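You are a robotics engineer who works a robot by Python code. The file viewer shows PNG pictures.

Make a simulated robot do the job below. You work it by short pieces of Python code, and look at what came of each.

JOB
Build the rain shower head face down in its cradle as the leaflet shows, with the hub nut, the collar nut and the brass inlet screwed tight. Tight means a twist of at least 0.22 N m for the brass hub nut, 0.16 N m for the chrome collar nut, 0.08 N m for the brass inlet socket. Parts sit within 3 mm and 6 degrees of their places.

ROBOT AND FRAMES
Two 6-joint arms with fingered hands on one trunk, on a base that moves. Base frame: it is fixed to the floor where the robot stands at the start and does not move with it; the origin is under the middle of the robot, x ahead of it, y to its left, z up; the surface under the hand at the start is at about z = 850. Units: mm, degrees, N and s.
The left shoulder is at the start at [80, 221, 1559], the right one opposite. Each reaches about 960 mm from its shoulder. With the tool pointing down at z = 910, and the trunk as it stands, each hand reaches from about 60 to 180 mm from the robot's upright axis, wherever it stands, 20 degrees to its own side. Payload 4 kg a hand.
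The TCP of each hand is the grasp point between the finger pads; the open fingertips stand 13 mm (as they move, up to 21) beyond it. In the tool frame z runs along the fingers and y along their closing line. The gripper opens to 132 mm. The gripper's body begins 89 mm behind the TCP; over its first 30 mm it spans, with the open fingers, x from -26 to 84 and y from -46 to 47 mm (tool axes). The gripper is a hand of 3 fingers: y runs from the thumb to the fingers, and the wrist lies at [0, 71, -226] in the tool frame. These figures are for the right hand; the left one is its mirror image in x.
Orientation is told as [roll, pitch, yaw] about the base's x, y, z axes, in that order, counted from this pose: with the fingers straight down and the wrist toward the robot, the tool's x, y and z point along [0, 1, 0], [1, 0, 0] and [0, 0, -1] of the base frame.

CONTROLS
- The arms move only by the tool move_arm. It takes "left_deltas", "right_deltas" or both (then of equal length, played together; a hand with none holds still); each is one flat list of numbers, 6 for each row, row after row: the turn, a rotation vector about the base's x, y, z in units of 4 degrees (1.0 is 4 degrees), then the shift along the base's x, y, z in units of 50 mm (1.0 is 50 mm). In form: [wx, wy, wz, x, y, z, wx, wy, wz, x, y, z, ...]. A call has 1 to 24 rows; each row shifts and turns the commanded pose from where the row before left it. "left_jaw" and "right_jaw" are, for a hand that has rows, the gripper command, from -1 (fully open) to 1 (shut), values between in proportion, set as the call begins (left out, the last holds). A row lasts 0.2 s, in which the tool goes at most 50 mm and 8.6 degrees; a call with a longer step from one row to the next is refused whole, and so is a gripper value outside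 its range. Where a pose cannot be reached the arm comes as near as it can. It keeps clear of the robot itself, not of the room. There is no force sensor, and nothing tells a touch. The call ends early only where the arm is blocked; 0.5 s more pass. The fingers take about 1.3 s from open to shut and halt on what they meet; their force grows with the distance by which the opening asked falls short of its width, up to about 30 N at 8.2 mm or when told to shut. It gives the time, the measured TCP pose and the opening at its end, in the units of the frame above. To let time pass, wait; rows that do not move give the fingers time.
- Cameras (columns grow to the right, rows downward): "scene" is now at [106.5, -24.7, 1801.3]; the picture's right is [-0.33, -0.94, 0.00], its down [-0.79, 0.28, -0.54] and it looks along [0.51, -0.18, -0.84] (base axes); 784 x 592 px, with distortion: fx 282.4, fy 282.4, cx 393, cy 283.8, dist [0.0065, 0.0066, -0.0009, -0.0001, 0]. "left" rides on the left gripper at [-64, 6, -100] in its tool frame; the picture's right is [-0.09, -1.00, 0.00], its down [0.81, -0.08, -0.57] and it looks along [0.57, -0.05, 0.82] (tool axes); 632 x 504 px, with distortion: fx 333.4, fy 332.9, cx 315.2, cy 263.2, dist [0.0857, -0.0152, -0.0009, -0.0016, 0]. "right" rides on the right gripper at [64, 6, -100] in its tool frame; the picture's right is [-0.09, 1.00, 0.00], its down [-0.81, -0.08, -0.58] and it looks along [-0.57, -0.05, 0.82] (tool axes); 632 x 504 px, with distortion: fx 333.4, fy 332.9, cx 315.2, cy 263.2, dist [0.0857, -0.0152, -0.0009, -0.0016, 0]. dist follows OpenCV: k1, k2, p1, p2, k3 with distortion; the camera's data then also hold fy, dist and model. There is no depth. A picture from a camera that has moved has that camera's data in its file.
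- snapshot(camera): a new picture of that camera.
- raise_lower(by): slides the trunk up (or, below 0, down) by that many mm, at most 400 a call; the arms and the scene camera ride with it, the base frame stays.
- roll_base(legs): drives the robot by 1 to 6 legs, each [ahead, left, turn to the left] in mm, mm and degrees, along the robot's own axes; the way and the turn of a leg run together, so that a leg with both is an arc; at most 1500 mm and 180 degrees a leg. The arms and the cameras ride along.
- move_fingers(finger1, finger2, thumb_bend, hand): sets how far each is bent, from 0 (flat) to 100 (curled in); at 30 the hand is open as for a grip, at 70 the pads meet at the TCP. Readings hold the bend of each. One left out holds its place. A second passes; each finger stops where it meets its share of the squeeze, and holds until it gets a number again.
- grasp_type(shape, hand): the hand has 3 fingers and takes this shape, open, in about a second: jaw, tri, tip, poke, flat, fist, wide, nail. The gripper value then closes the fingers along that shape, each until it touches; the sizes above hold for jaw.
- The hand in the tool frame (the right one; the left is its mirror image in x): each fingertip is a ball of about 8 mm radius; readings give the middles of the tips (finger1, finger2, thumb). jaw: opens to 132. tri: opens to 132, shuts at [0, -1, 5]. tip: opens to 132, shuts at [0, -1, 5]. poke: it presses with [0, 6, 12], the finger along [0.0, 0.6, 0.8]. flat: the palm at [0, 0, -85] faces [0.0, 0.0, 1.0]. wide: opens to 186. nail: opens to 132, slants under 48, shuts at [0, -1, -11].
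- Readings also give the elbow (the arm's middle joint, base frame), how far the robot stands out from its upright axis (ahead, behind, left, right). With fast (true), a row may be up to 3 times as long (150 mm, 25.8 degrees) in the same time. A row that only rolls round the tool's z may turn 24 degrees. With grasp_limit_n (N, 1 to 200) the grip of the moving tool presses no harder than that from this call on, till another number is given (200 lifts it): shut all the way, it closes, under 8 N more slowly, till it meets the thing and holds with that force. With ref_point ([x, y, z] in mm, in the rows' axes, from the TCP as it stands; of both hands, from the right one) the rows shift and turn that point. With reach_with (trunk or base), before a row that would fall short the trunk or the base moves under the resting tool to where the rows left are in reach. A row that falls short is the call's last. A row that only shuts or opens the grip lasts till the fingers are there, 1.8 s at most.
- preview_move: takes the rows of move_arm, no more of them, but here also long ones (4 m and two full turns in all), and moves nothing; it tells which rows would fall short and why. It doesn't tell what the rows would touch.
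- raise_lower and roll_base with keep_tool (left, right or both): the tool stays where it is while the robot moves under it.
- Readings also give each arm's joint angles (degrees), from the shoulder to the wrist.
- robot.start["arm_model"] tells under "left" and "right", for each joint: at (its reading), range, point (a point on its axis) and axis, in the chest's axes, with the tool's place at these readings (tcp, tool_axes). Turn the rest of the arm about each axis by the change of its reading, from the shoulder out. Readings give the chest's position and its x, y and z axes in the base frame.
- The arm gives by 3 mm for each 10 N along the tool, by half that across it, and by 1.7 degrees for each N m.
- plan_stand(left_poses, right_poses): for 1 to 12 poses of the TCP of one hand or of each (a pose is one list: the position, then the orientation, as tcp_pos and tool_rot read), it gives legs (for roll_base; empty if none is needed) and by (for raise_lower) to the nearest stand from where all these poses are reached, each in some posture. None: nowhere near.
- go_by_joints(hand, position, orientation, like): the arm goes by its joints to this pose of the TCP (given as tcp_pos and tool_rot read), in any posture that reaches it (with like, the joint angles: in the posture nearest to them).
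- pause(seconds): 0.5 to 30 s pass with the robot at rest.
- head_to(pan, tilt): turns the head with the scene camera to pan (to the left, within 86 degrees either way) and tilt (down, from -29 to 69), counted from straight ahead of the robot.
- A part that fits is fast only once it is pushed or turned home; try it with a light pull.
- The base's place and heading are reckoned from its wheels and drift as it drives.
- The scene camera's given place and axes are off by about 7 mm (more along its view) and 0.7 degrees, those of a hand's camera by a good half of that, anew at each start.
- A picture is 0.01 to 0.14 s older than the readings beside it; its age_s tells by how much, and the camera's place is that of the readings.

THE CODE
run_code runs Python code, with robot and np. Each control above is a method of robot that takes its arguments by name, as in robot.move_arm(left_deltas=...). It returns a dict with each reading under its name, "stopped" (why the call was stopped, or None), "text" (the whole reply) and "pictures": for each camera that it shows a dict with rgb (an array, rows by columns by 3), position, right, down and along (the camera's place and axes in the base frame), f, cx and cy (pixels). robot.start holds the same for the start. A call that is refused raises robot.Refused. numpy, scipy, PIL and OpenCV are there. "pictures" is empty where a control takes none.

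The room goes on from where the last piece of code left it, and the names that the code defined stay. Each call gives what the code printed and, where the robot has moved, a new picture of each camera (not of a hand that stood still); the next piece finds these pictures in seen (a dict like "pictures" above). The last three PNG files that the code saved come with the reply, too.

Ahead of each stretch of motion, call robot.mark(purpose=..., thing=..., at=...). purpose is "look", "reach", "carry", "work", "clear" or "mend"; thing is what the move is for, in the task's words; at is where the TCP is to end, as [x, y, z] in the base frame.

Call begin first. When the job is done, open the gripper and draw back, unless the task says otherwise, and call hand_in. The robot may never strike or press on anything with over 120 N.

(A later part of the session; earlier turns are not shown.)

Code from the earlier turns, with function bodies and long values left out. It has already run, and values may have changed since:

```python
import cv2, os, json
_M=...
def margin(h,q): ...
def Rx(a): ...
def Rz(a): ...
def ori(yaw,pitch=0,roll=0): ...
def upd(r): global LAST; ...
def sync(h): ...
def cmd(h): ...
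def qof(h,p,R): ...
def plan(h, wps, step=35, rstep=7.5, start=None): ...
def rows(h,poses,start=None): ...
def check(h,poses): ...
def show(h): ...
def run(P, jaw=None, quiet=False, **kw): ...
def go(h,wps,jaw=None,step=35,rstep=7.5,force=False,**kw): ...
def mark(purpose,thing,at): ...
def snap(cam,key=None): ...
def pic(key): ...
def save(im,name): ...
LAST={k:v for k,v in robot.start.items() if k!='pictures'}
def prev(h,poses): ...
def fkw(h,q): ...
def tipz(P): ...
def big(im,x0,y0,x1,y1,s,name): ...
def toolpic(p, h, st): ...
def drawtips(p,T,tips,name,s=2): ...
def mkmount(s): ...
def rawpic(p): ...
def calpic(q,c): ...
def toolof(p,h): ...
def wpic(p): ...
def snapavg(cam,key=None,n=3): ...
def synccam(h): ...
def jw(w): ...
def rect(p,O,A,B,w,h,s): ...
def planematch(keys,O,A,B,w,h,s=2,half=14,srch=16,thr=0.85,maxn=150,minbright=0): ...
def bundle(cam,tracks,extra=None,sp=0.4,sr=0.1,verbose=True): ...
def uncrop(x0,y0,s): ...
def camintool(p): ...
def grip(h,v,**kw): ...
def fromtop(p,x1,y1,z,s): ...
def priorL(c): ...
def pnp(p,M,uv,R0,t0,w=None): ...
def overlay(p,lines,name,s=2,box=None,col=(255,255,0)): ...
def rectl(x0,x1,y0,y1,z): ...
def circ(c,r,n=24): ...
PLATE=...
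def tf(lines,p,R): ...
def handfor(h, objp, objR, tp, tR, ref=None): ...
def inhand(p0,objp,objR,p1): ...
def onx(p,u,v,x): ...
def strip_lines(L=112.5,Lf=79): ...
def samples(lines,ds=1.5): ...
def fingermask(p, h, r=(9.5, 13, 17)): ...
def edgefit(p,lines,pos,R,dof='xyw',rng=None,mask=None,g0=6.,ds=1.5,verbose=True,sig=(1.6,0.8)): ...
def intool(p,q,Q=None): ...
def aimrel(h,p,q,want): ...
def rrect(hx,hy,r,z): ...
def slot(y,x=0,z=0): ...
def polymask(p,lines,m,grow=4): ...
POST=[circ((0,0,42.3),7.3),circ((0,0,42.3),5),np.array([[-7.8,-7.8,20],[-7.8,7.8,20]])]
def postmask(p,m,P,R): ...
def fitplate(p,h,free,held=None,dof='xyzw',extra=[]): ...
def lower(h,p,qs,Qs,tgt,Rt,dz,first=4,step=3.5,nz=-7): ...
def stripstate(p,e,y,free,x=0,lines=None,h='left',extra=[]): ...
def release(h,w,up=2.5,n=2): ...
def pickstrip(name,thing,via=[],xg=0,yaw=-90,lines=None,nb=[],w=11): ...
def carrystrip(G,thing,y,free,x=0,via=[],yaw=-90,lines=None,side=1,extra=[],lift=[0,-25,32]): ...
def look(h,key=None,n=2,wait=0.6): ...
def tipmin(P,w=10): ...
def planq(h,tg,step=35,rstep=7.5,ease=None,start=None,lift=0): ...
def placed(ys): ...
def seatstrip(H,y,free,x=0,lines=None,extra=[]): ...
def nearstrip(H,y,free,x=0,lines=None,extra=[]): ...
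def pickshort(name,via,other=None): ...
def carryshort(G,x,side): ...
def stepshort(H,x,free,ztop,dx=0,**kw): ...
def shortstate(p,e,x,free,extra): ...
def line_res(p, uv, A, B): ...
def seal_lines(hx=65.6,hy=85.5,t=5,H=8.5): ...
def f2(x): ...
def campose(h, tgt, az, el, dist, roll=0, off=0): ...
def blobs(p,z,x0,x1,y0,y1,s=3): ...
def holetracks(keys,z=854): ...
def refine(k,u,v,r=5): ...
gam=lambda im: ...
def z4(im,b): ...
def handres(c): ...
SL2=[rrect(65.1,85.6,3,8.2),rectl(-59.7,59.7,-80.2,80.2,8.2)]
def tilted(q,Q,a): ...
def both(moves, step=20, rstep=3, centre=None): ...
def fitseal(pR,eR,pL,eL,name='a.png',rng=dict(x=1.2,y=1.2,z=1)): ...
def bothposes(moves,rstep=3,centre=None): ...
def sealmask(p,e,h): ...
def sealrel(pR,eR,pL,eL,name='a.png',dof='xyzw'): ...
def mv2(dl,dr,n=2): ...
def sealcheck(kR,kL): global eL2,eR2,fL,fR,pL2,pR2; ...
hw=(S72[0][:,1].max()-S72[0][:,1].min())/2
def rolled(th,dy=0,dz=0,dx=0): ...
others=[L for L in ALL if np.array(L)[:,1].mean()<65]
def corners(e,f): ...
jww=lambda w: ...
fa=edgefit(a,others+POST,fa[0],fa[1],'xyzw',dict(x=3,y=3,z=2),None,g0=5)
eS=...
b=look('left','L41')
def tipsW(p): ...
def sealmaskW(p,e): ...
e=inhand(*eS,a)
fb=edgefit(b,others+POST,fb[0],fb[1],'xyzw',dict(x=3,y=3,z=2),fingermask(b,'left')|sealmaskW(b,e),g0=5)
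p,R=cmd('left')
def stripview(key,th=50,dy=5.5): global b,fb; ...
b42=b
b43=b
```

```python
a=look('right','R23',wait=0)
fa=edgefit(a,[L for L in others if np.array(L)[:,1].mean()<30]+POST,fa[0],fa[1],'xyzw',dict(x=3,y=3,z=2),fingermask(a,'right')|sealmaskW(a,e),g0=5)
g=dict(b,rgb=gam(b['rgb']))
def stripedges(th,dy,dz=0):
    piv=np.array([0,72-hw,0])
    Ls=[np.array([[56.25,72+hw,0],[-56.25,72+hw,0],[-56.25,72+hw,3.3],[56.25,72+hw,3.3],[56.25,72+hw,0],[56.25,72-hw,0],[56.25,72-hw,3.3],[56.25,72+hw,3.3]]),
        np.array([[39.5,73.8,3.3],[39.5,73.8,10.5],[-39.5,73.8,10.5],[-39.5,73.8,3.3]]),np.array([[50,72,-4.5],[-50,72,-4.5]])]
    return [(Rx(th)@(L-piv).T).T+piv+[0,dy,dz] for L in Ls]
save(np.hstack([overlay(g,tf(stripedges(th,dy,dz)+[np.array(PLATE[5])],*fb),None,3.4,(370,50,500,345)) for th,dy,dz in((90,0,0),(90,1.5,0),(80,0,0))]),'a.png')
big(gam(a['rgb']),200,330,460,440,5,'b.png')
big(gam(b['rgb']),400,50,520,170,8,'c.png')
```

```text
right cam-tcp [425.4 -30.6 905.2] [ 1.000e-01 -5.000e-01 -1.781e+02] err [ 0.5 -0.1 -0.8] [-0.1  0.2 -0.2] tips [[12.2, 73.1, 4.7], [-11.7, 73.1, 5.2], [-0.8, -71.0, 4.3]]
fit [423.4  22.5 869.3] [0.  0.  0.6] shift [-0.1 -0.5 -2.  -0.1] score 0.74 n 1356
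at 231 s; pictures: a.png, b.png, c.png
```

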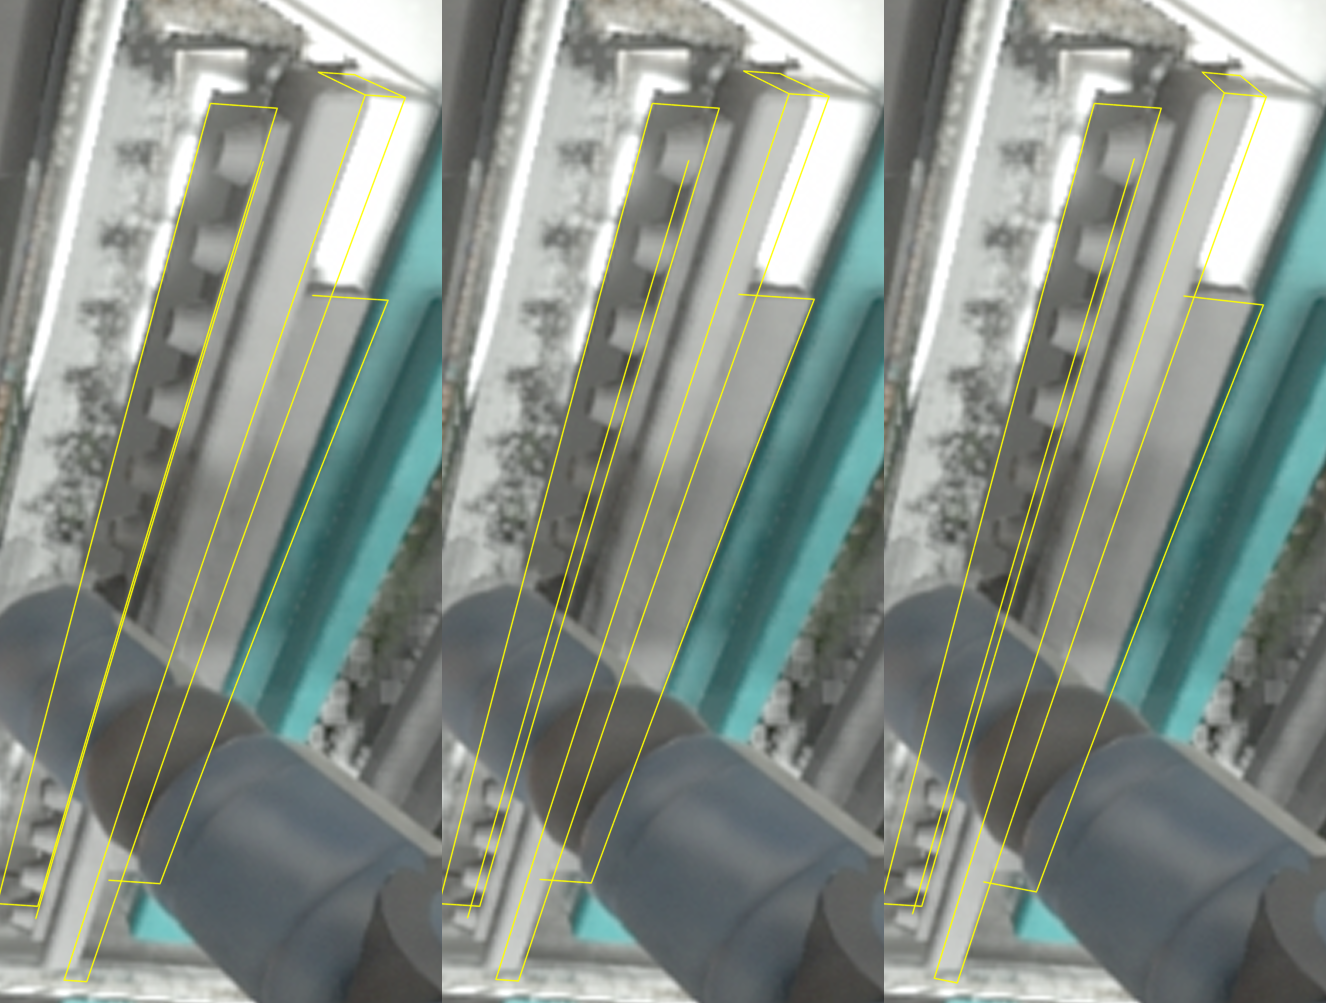

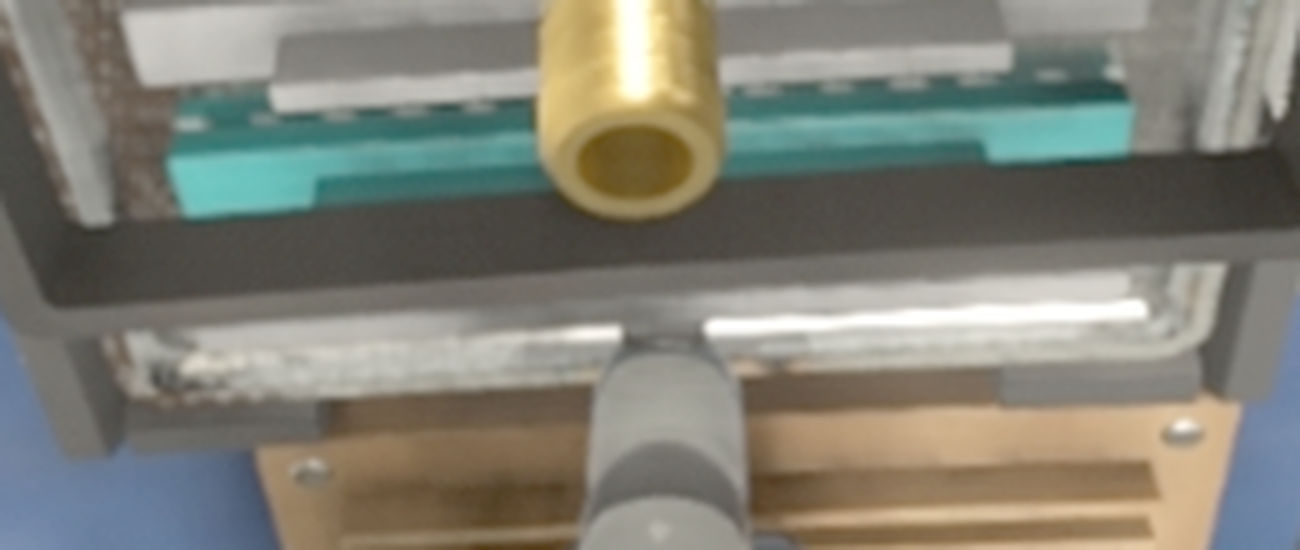

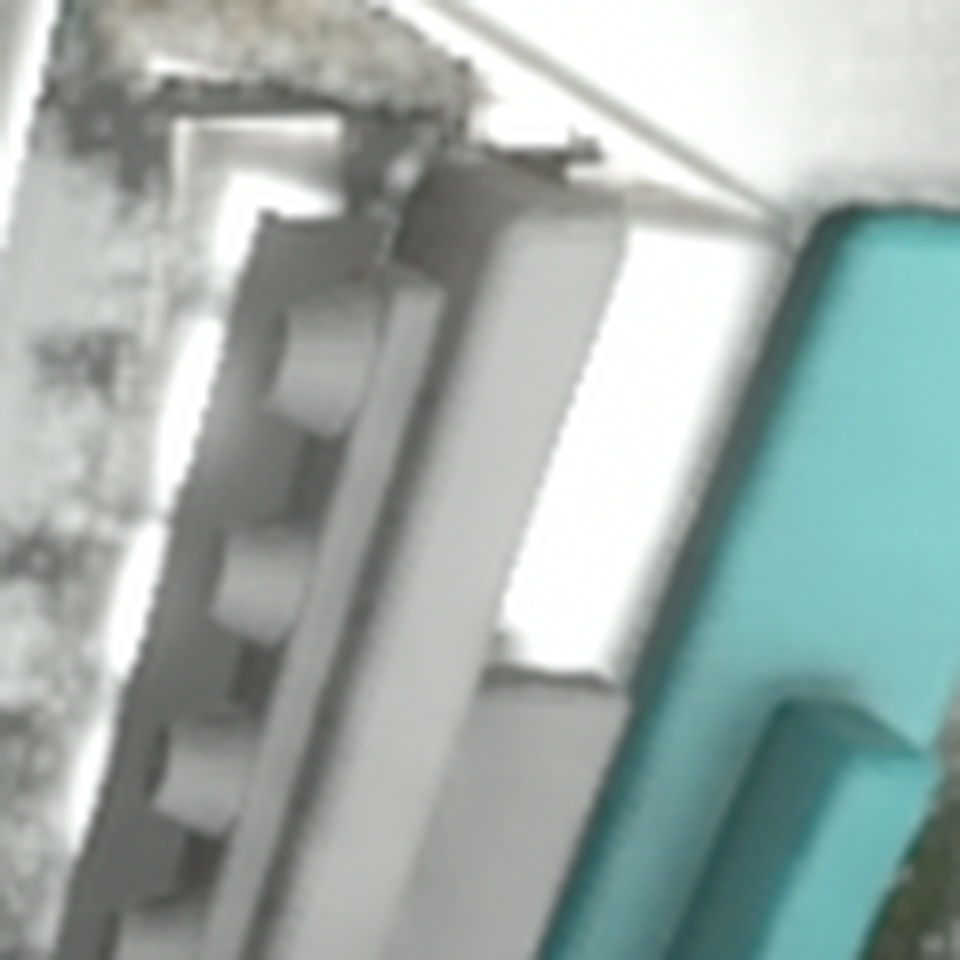

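```python
cands=[k for k,v in globals().items() if isinstance(v,dict) and 'L38' in v]
print(cands)
D=globals()[cands[0]];print(list(D.keys()))
keys=[k for k in D if k[0]=='L' and k[1:].isdigit() and 5<=int(k[1:])<=28]
ims=[]
for k in keys:
    im=cv2.resize(pic(k)['rgb'],None,fx=0.4,fy=0.4,interpolation=cv2.INTER_AREA).copy();cv2.putText(im,k,(5,20),0,0.7,(255,255,0),2);ims.append(im)
while len(ims)%6: ims.append(np.zeros_like(ims[0]))
save(np.vstack([np.hstack(ims[i:i+6]) for i in range(0,len(ims),6)]),'a.png')
```

```text
['PICS']
['S0', 'R0', 'S1', 'R1', 'L1', 'L2', 'R2', 'S2', 'L3', 'S3', 'L4', 'L5', 'L6', 'L7', 'L7b', 'S7', 'L7c', 'L8', 'L9', 'L9b', 'S9', 'L10', 'L11', 'S11', 'L12', 'L13', 'L14', 'L15', 'L16', 'L17', 'LpreG3', 'LgripG3', 'Lhov', 'Lseat', 'LpreG2', 'LgripG2', 'LpreG1', 'LgripG1', 'LpreT2', 'LgripT2', 'Lg2', 'LpreT1', 'LgripT1', 'Lnear', 'LpreSF', 'LgripSF', 'LpreSN', 'LgripSN', 'L20', 'L21', 'L22', 'L23', 'L24', 'L25', 'L26', 'S26', 'R3', 'R4', 'L27', 'R5', 'R6', 'L28', 'R7', 'L29', 'R8', 'L30', 'R9', 'L31', 'R10', 'L32', 'R11', 'L33', 'R12', 'L34', 'tmp', 'tmpl', 'R13', 'L35', 'R14', 'L36', 'R15', 'L37', 'R16', 'L38', 'R17', 'L39', 'R18', 'L40', 'R19', 'R20', 'R21', 'L41', 'R22', 'L42', 'L43', 'L44', 'R23']
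at 231 s; pictures: a.png
```

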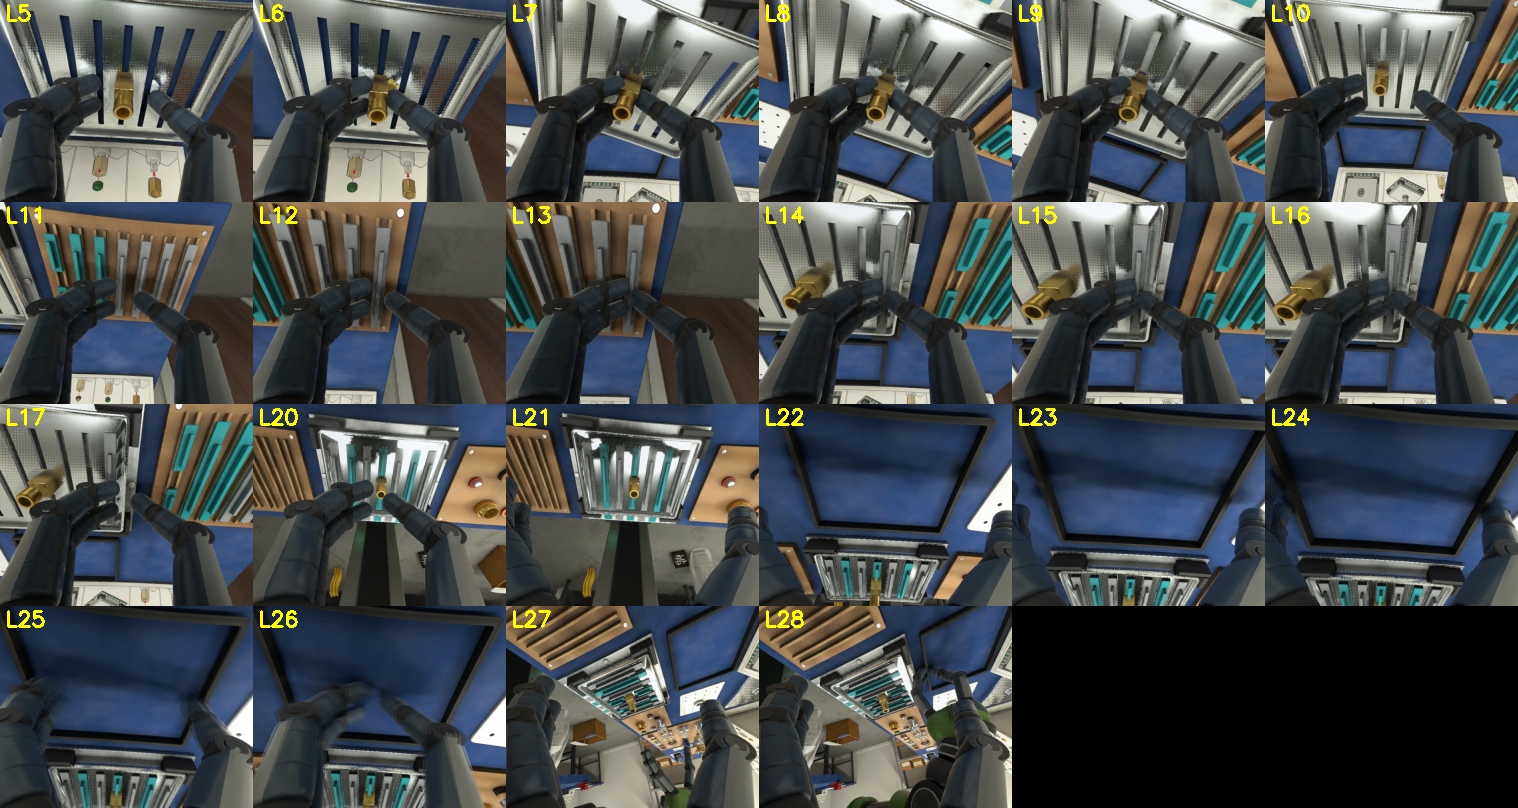

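```python
big(pic('L5')['rgb'],140,30,520,250,3.6,'a.png')
big(pic('L14')['rgb'],150,0,450,230,4,'b.png')
big(pic('L17')['rgb'],150,0,450,350,3,'c.png')
```

```text
at 231 s; pictures: a.png, b.png, c.png
```

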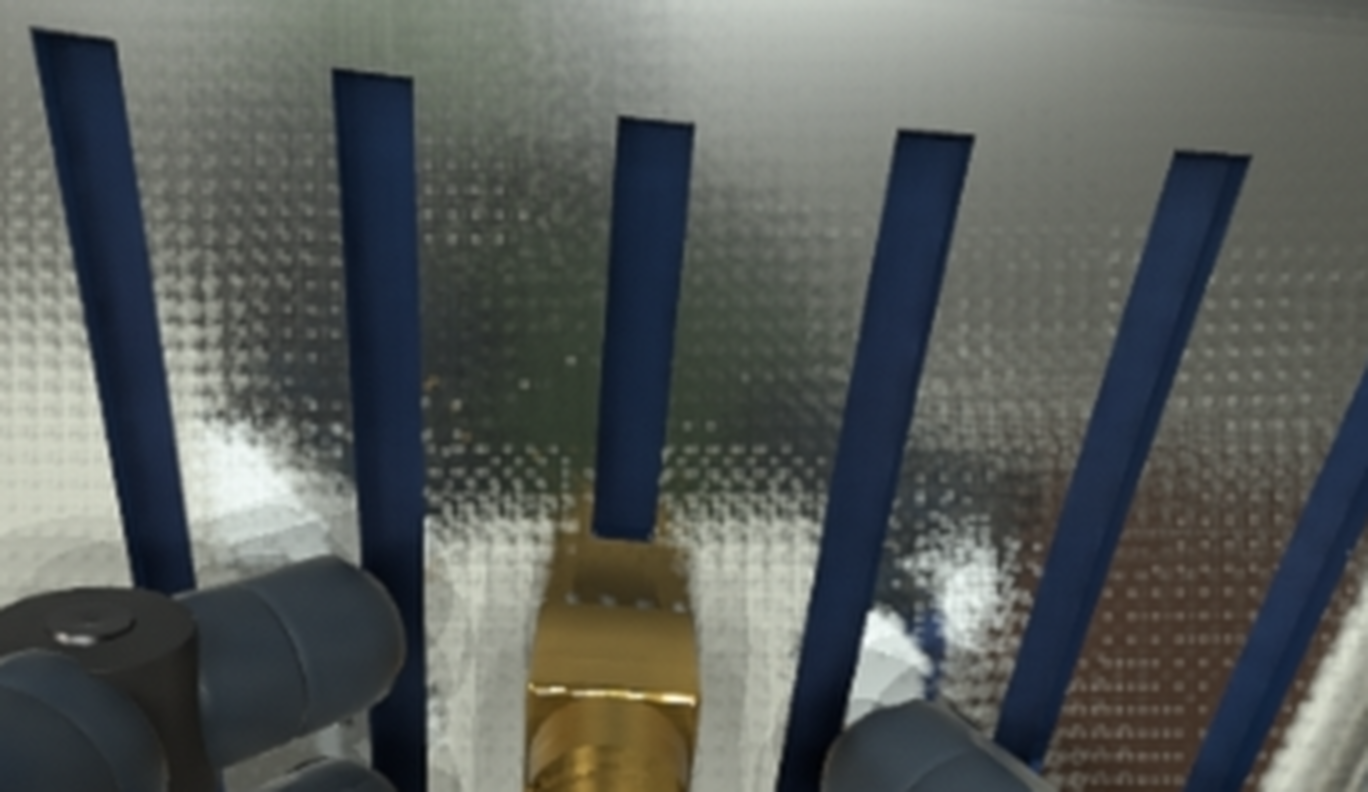

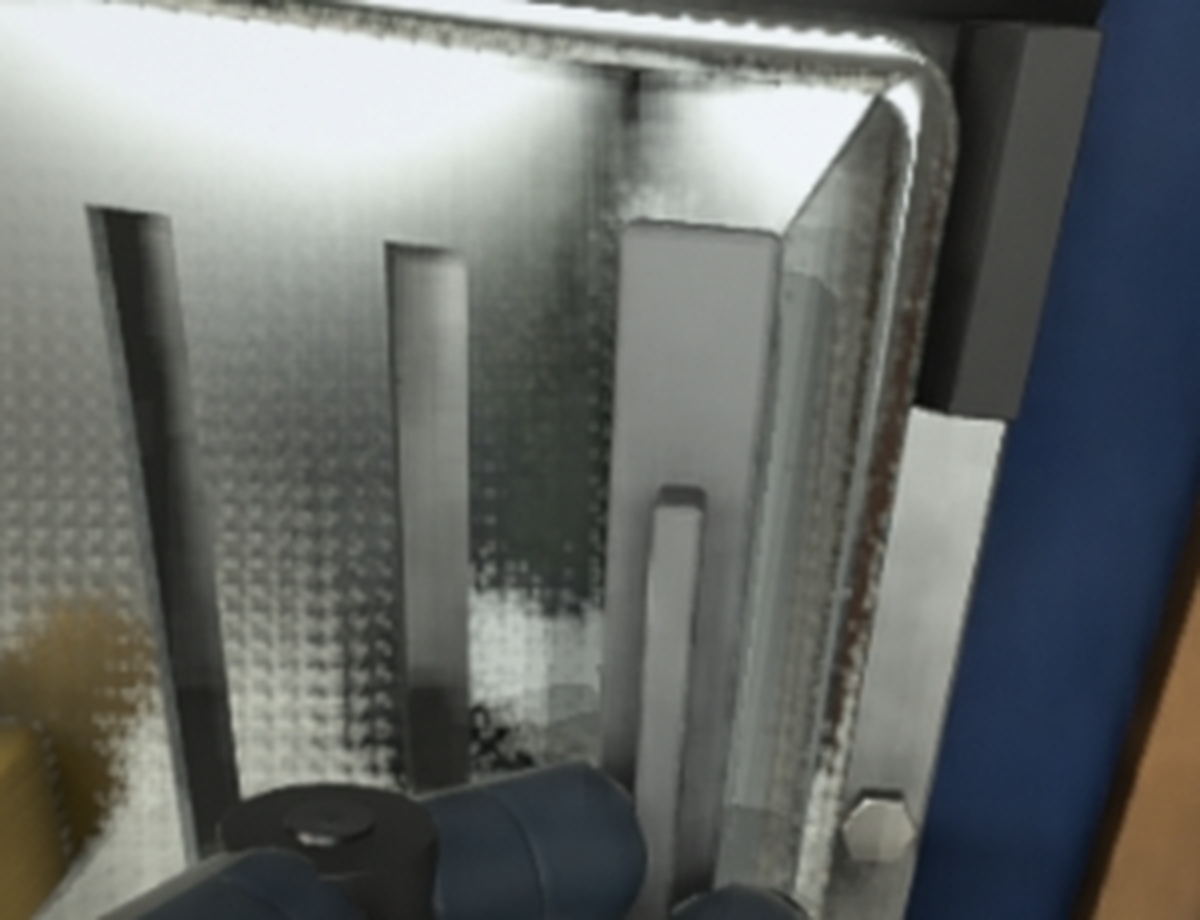

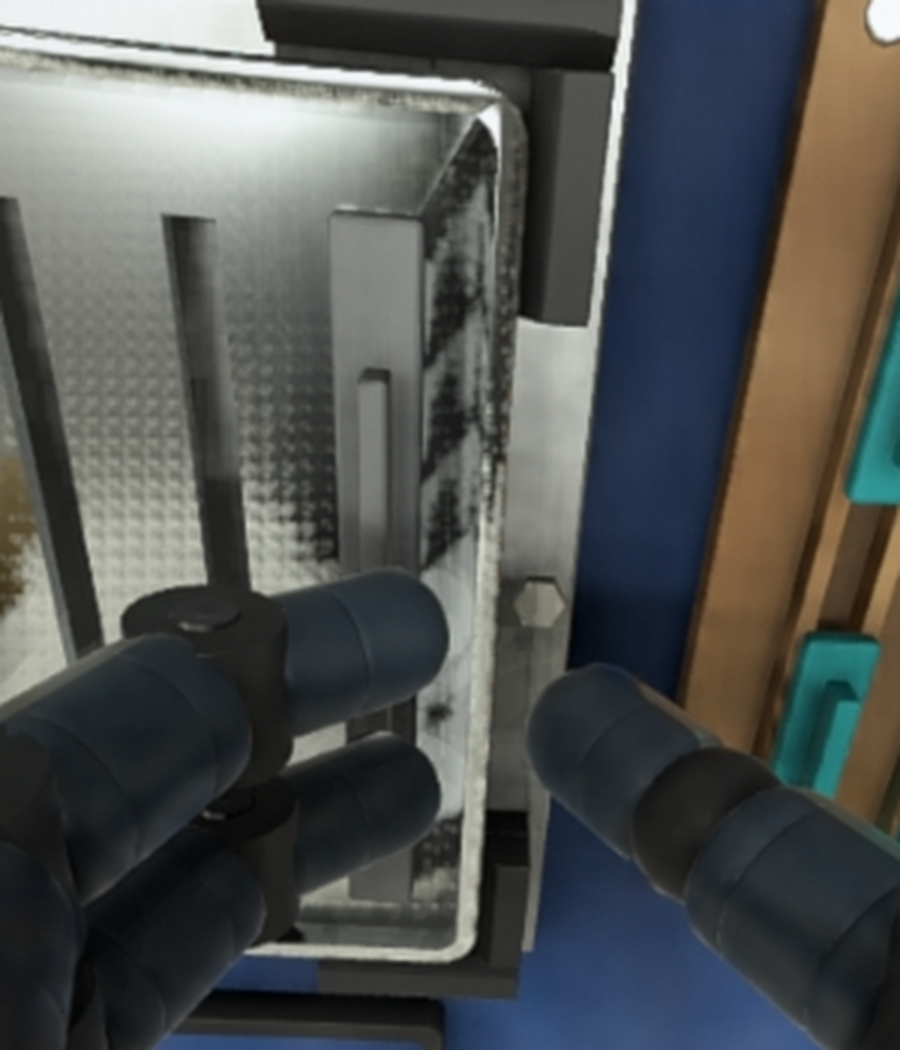

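```python
print(_M['left']['rg'])
print(ori(0).round(2),ori(0,10).round(2),ori(0,0,10).round(2))
c0=np.array([423,90,884.])
for yaw in (-5.4,5.4,174.6,185.4):
    for roll in (20,10,0,-20,-35,-55,-70):
        R=Rx(roll)@ori(yaw+1.3)
        p=c0-R@np.array([0,0,4.5])
        try:
            q=qof('left',p,R);e_=np.linalg.norm(fkw('left',q)[0]-p)
            print(yaw,roll,q.round(0),round(margin('left',q)),round(e_,1))
        except Exception as ex: print(yaw,roll,ex)
print(qof('left',*cmd('left')).round(0))
```

```text
[[-107.  107.]
 [ -66.  124.]
 [   2.  147.]
 [-164.  164.]
 [-115.  115.]
 [-172.  172.]]
[[ 0.  1.  0.]
 [ 1.  0.  0.]
 [ 0.  0. -1.]] [[ 0.    0.98 -0.17]
 [ 1.    0.    0.  ]
 [ 0.   -0.17 -0.98]] [[ 0.    1.    0.  ]
 [ 0.98  0.    0.17]
 [ 0.17  0.   -0.98]]
-5.4 20 [ -26.   13.   77.    2. -135.   32.] -20 0.7
-5.4 10 [ -22.   10.   83.    7. -134.   26.] -19 0.6
-5.4 0 [ -17.    8.   86.   12. -133.   19.] -18 0.5
-5.4 -20 [  -6.    5.   88.   23. -130.    5.] -15 0.2
-5.4 -35 [   1.    5.   83.   31. -128.   -6.] -13 0.1
-5.4 -55 [   9.    7.   71.   40. -127.  -23.] -12 0.2
-5.4 -70 [  13.   12.   54.   44. -126.  -38.] -11 0.3
5.4 20 [ -25.   12.   79.    9. -132.   43.] -17 0.7
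5.4 10 [ -20.    9.   84.   14. -131.   37.] -16 0.5
5.4 0 [ -15.    7.   87.   19. -130.   31.] -15 0.4
5.4 -20 [  -5.    5.   87.   31. -129.   17.] -14 0.2
5.4 -35 [   3.    5.   82.   38. -128.    5.] -13 0.0
5.4 -55 [  10.    8.   68.   46. -128.  -12.] -13 0.2
5.4 -70 [  14.   14.   50.   49. -128.  -28.] -13 0.4
174.6 20 [ -36.   -7.  101.  -36.  -71. -149.] 23 0.9
174.6 10 [ -30.  -10.  105.  -27.  -65. -151.] 21 0.7
174.6 0 [ -23.  -13.  108.  -16.  -58. -155.] 17 0.6
174.6 -20 [  -8.  -17.  109.   15.  -49. -172.] 0 0.3
174.6 -35 [  3. -17. 104.  41. -49. 171.] 1 0.1
174.6 -55 [ 14. -14.  91.  69. -56. 154.] 18 0.3
174.6 -70 [ 20.  -9.  78.  86. -64. 146.] 26 0.5
185.4 20 [ -37.   -6.   99.  -43.  -75. -137.] 35 1.0
185.4 10 [ -32.   -9.  104.  -34.  -69. -138.] 34 0.8
185.4 0 [ -26.  -12.  108.  -24.  -63. -141.] 31 0.6
185.4 -20 [ -11.  -16.  109.    4.  -51. -155.] 17 0.3
185.4 -35 [   0.  -17.  105.   29.  -48. -171.] 1 0.1
185.4 -55 [ 13. -14.  94.  60. -54. 170.] 2 0.3
185.4 -70 [ 19. -10.  81.  78. -61. 160.] 12 0.5
[ -1.  -6. 101.  40. -92.  98.]
at 231 s; pictures: none, as the robot has not moved
```

```python
for yaw in (185.4,174.6):
    for roll in (35,20,10,0,-20,-35,-45,-55,-70):
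        R=Rx(roll)@ori(yaw+1.3)
        p=c0-R@np.array([0,0,4.5])
        q=qof('right',p,R);e_=np.linalg.norm(fkw('right',q)[0]-p)
        print(yaw,roll,q.round(0),round(margin('right',q)),round(e_,1))
print(_M['right']['rg'].T)
for roll in (45,35,25,-25,-30):
    R=Rx(roll)@ori(186.7);p=c0-R@np.array([0,0,4.5]);q=qof('left',p,R);print(roll,q.round(0),round(margin('left',q)))
print(LAST.keys())
```

```text
185.4 35 [ -33.   -8.   95.   10.  -34. -147.] 25 0.8
185.4 20 [ -40.   -4.   96.  -11.  -48. -137.] 35 1.0
185.4 10 [ -45.    0.   94.  -20.  -57. -135.] 37 1.1
185.4 0 [ -49.    5.   90.  -27.  -65. -134.] 38 1.3
185.4 -20 [ -55.   15.   75.  -40.  -77. -135.] 37 1.5
185.4 -35 [ -59.   24.   57.  -48.  -82. -135.] 33 1.7
185.4 -45 [ -61.   32.   38.  -53.  -84. -132.] 31 1.9
Traceback (most recent call last):
  File "code123", line 5, in <module>
    q=qof('right',p,R);e_=np.linalg.norm(fkw('right',q)[0]-p)
                                         ~~~^^^^^^^^^^^
  File "code10", line 3, in fkw
    C=np.array(LAST['chest axes']);c=np.array(LAST['chest position']);p,R=fk(h,q)
                                                                          ~~^^^^^
  File "code3", line 16, in fk
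    Ri=rodr(m['ax'][i],np.radians(q[i]-m['at'][i]));ti=m['pt'][i]-Ri@m['pt'][i]
                                  ~^^^
TypeError: 'NoneType' object is not subscriptable
at 231 s; pictures: none, as the robot has not moved
```

```python
pl,Rl=cmd('left');pr,Rr=cmd('right')
e=inhand(*eS,a)
want=fa[0]+fa[1]@np.array([5.5,-68,13])
d=want-e[0];print(d.round(1),e[0].round(1))
Rn=Rz(-1.2)@Rr
mark('mend','black seal frame',pr+d-[0,0,6])
PL=plan('left',[(pl+[0,2,22],Rl,11,7),(pl+[70,-5,45],Rl,24,7)])
PR=plan('right',[(pr+[d[0],d[1],0],Rn,8,7),(pr+d,Rn,5,7)])
n=max(len(PL),len(PR));PR=[cmd('right')]*(n-len(PR))+PR;PL+=[PL[-1]]*(n-len(PL))
run({'left':PL,'right':PR})
a=look('right','R24')
e=inhand(*eS,a)
seated=[L for L in others if np.array(L)[:,1].mean()<30]
fa=edgefit(a,seated+POST,fa[0],fa[1],'xyzw',dict(x=3,y=3,z=2),fingermask(a,'right')|sealmaskW(a,e),g0=5)
print(corners(e,fa))
save(overlay(dict(a,rgb=gam(a['rgb'])),tf(SL2,*e)+tf(seated+POST,*fa),None,2),'a.png')
```

```text
[  6.2 -14.3 -11.2] [423.4 -31.1 893.5]
left t 233.3 tcp [491.5 124.1 935.5] rpy [ 2.3 -0.1 91.7] err [-2.  -2.9  4.9] [ 0.   0.3 -0.3] w 31.8 bend [65.0, 65.0, 58.0] stop None
right t 233.3 tcp [433.5 -42.9 895.2] rpy [-1.000e-01 -5.000e-01 -1.791e+02] err [2.4 1.9 0.4] [ 0.1  0.2 -0. ] w 126.2 bend [31.0, 31.0, 33.0] stop None
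right cam-tcp [432.3 -45.9 894.7] [  -0.    -0.5 -179.1] err [ 1.3 -1.1 -0.1] [ 0.   0.2 -0. ] tips [[12.2, 73.1, 4.7], [-11.7, 73.1, 5.2], [-0.8, -71.0, 4.3]]
fit [423.7  20.9 869.8] [0.  0.  0.5] shift [ 0.3 -1.5  0.5 -0.1] score 0.76 n 1082
[array([ -59.4, -152.8,   13.2]), array([-58.7,  18.4,  13.5]), array([71.4, 17.9, 13.1]), array([  70.8, -153.3,   12.8])]
at 234 s; pictures: scene, right, left, a.png
```

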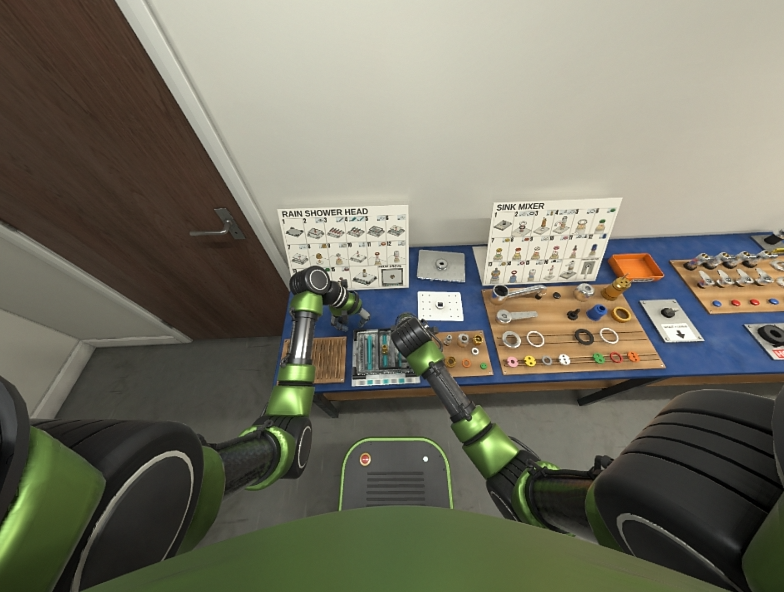

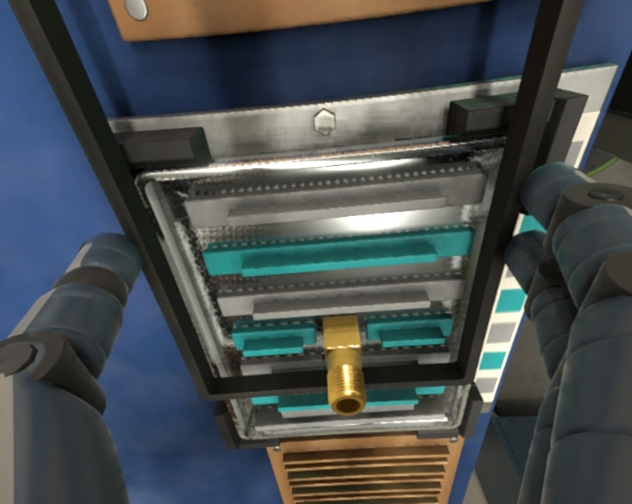

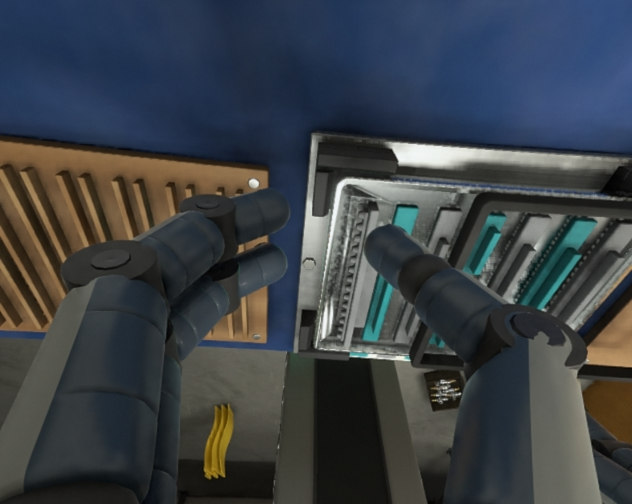

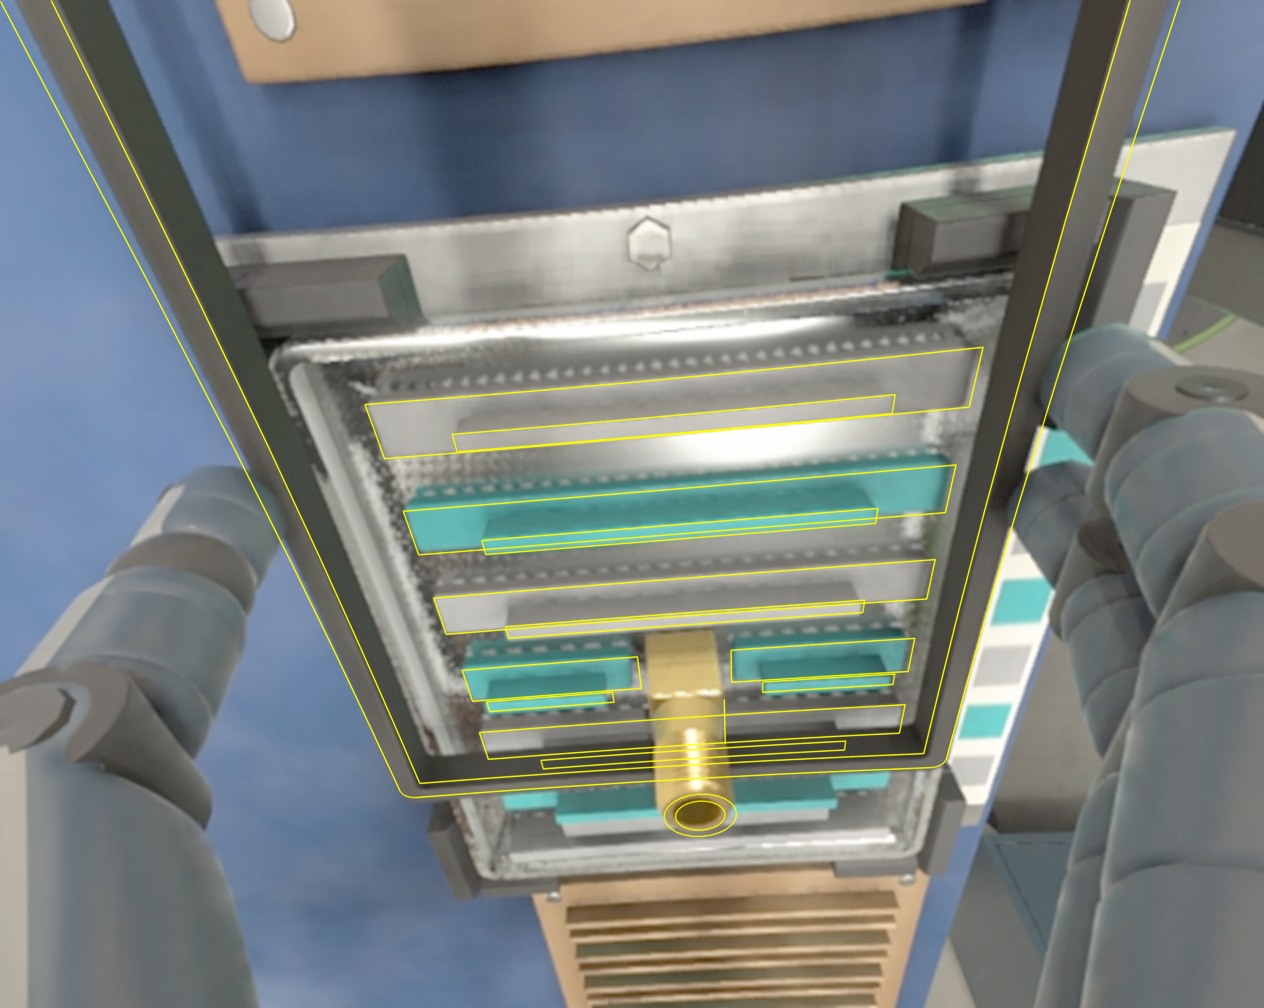

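```python
bl=look('left','L45',wait=0)
best=[]
for r0 in (0,3,6):
    Q=Rx(r0);ee=edgefit(a,SL2,e[0],e[1]@Q,'xyzrpw',dict(x=1.5,y=2,z=2),fingermask(a,'right'),g0=3);print(corners(ee,fa));best.append(ee)
ee=best[1]
save(overlay(dict(a,rgb=gam(a['rgb'])),tf(SL2,*ee),None,2),'a.png')
save(overlay(dict(bl,rgb=gam(bl['rgb'])),tf(SL2,*ee),None,3,(300,120,632,400)),'b.png')
```

```text
left cam-tcp [490.2 124.5 935.3] [ 2.2 -0.2 91.9] err [-3.3 -2.6  4.7] [ 0.1  0.3 -0.1] tips [[-12.1, 16.7, 5.1], [11.8, 17.1, 5.6], [0.6, -29.1, 4.0]]
fit [430.2 -46.  882.8] [1.1 0.1 0.4] shift [-0.2  0.4 -0.2  1.  -0.   0. ] score 0.75 n 520
[array([ -59.5, -152.4,   11.5]), array([-59. ,  18.8,  14.9]), array([71.2, 18.4, 14.5]), array([  70.7, -152.8,   11.1])]
fit [430.3 -41.2 883. ] [1.3 0.5 0.5] shift [-0.1  5.2  0.1 -1.8  0.3  0.2] score 0.69 n 522
[array([ -59.1, -147.7,   11.8]), array([-59. ,  23.4,  15.8]), array([71.2, 23.3, 14.7]), array([  71. , -147.8,   10.7])]
fit [427.8 -47.4 882. ] [5.8 0.1 0.5] shift [-2.6 -0.9 -0.9 -0.3 -0.   0.2] score 0.52 n 522
[array([ -61.7, -153.5,    3.8]), array([-61.7,  16.8,  21. ]), array([68.5, 16.8, 20.7]), array([  68.5, -153.5,    3.5])]
at 234 s; pictures: a.png, b.png
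```

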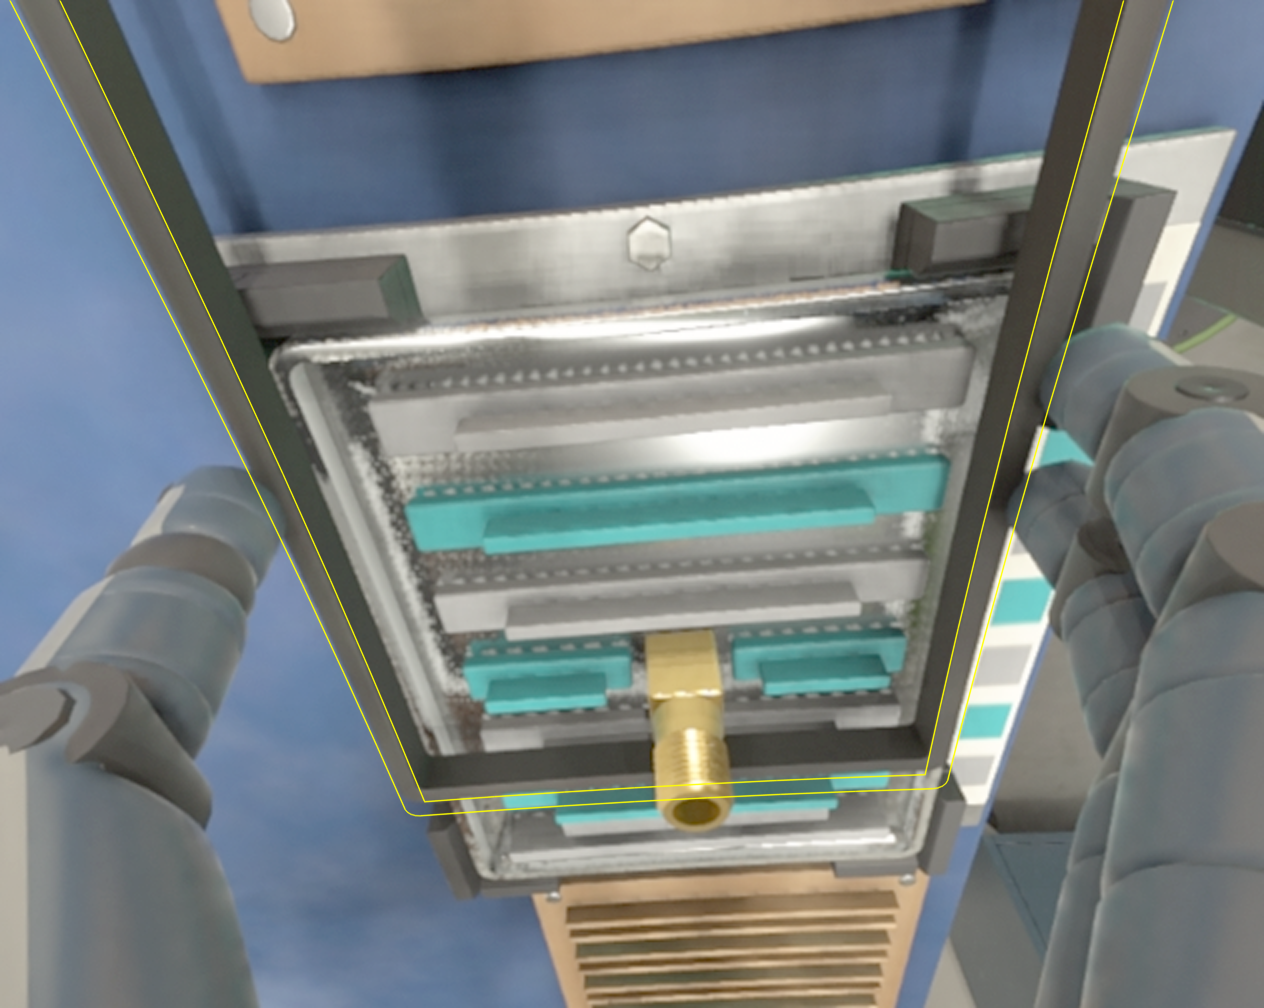

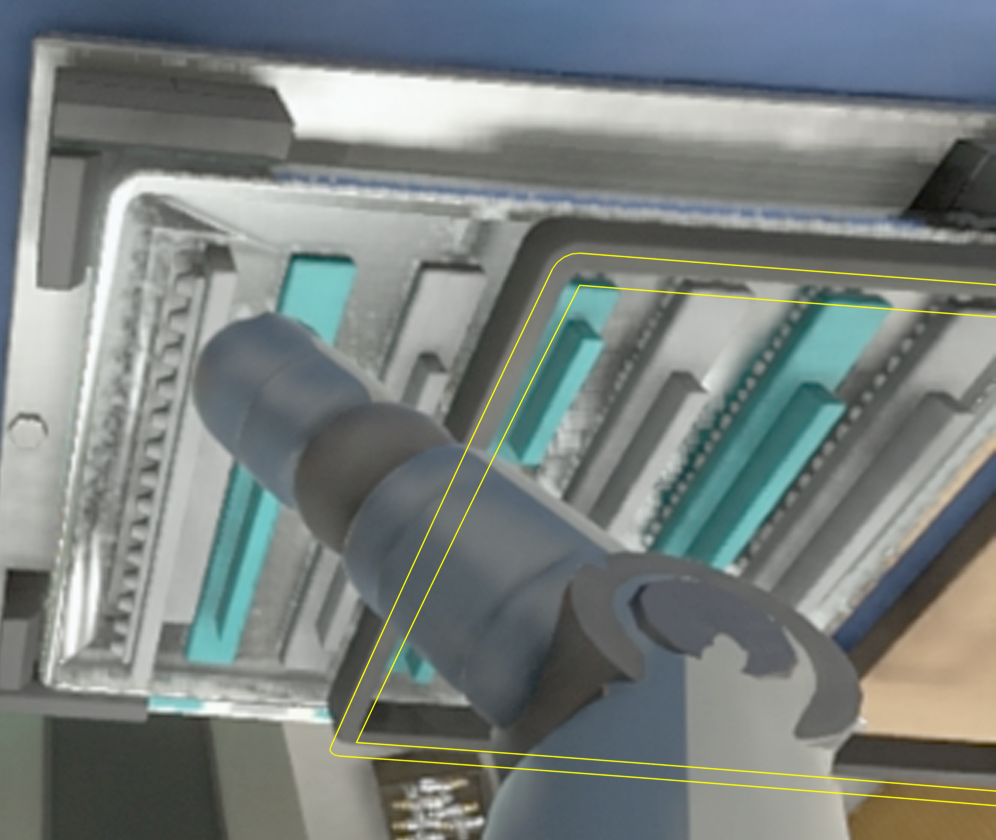

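```python
pl,Rl=cmd('left');pr,Rr=cmd('right')
tl=(np.array([565,88,930.]),ori(92))
PL=planq('left',tl,step=25)
PR=plan('right',[(pr+[-0.3,-0.5,-4.8],Rr,2.5,7)])
n=max(len(PL),len(PR));PR+=[PR[-1]]*(n-len(PR));PL+=[PL[-1]]*(n-len(PL))
run({'left':PL,'right':PR})
p1=cmd('right')[0]
run({'right':[(p1,Rr),(p1,Rr),(p1+[0,0,1],Rr)],'left':[cmd('left')]*3},{'right':jww(160),'left':jww(140)})
a=look('right','R25');bl=look('left','L46',wait=0)
fa=edgefit(a,seated+POST,fa[0]-[0,0,1],fa[1],'xyzw',dict(x=3,y=3,z=2),fingermask(a,'right')|sealmaskW(a,e),g0=5)
ep=edgefit(a,SL2,best[0][0]-[0,0,5],fa[1],'xyzrpw',dict(x=2,y=2,z=2),fingermask(a,'right'),g0=3);print(corners(ep,fa))
save(overlay(dict(a,rgb=gam(a['rgb'])),tf(SL2,*ep),None,2),'a.png')
```

```text
left t 235.2 tcp [562.1  85.9 936. ] rpy [ 0.2 -0.1 91.7] err [-2.9 -2.1  6. ] [ 0.1  0.2 -0.3] w 31.8 bend [65.0, 65.0, 58.0] stop None
right t 235.2 tcp [431.1 -44.4 890.8] rpy [-1.000e-01 -5.000e-01 -1.791e+02] err [0.4 1.  0.8] [ 0.1  0.2 -0. ] w 125.4 bend [31.0, 31.0, 33.0] stop None
right t 237.1 tcp [431.  -44.4 890.7] rpy [-1.000e-01 -5.000e-01 -1.791e+02] err [ 0.2  1.  -0.3] [ 0.1  0.2 -0. ] w 158.0 bend [17.0, 17.0, 31.0] stop None
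left t 237.1 tcp [562.2  86.9 935.2] rpy [ 0.1 -0.1 91.7] err [-2.8 -1.1  5.2] [ 0.1  0.1 -0.3] w 141.1 bend [27.0, 27.0, 31.0] stop None
right cam-tcp [431.3 -44.5 891.8] [-1.000e-01 -4.000e-01 -1.792e+02] err [0.5 0.8 0.7] [ 0.1  0.1 -0.1] tips [[11.7, 88.0, -2.7], [-12.1, 88.4, -3.3], [0.4, -89.1, -4.5]]
left cam-tcp [562.6  87.2 935.5] [ 0.  -0.1 91.9] err [-2.4 -0.8  5.5] [ 0.1  0.  -0.1] tips [[-12.5, 78.0, 2.9], [11.9, 77.4, 3.1], [-0.4, -78.2, 2.1]]
fit [423.8  23.  870.9] [0.  0.  0.5] shift [ 0.1  2.1  2.1 -0.1] score 0.72 n 1158
fit [428.9 -45.3 879.3] [-0.1  0.1  0.1] shift [-1.3  0.7  1.5 -0.1  0.1 -0.3] score 0.76 n 547
[array([ -61. , -153.6,    8.7]), array([-60. ,  17.6,   8.3]), array([70.2, 16.9,  8.1]), array([  69.2, -154.3,    8.5])]
at 238 s; pictures: scene, right, left, a.png
```

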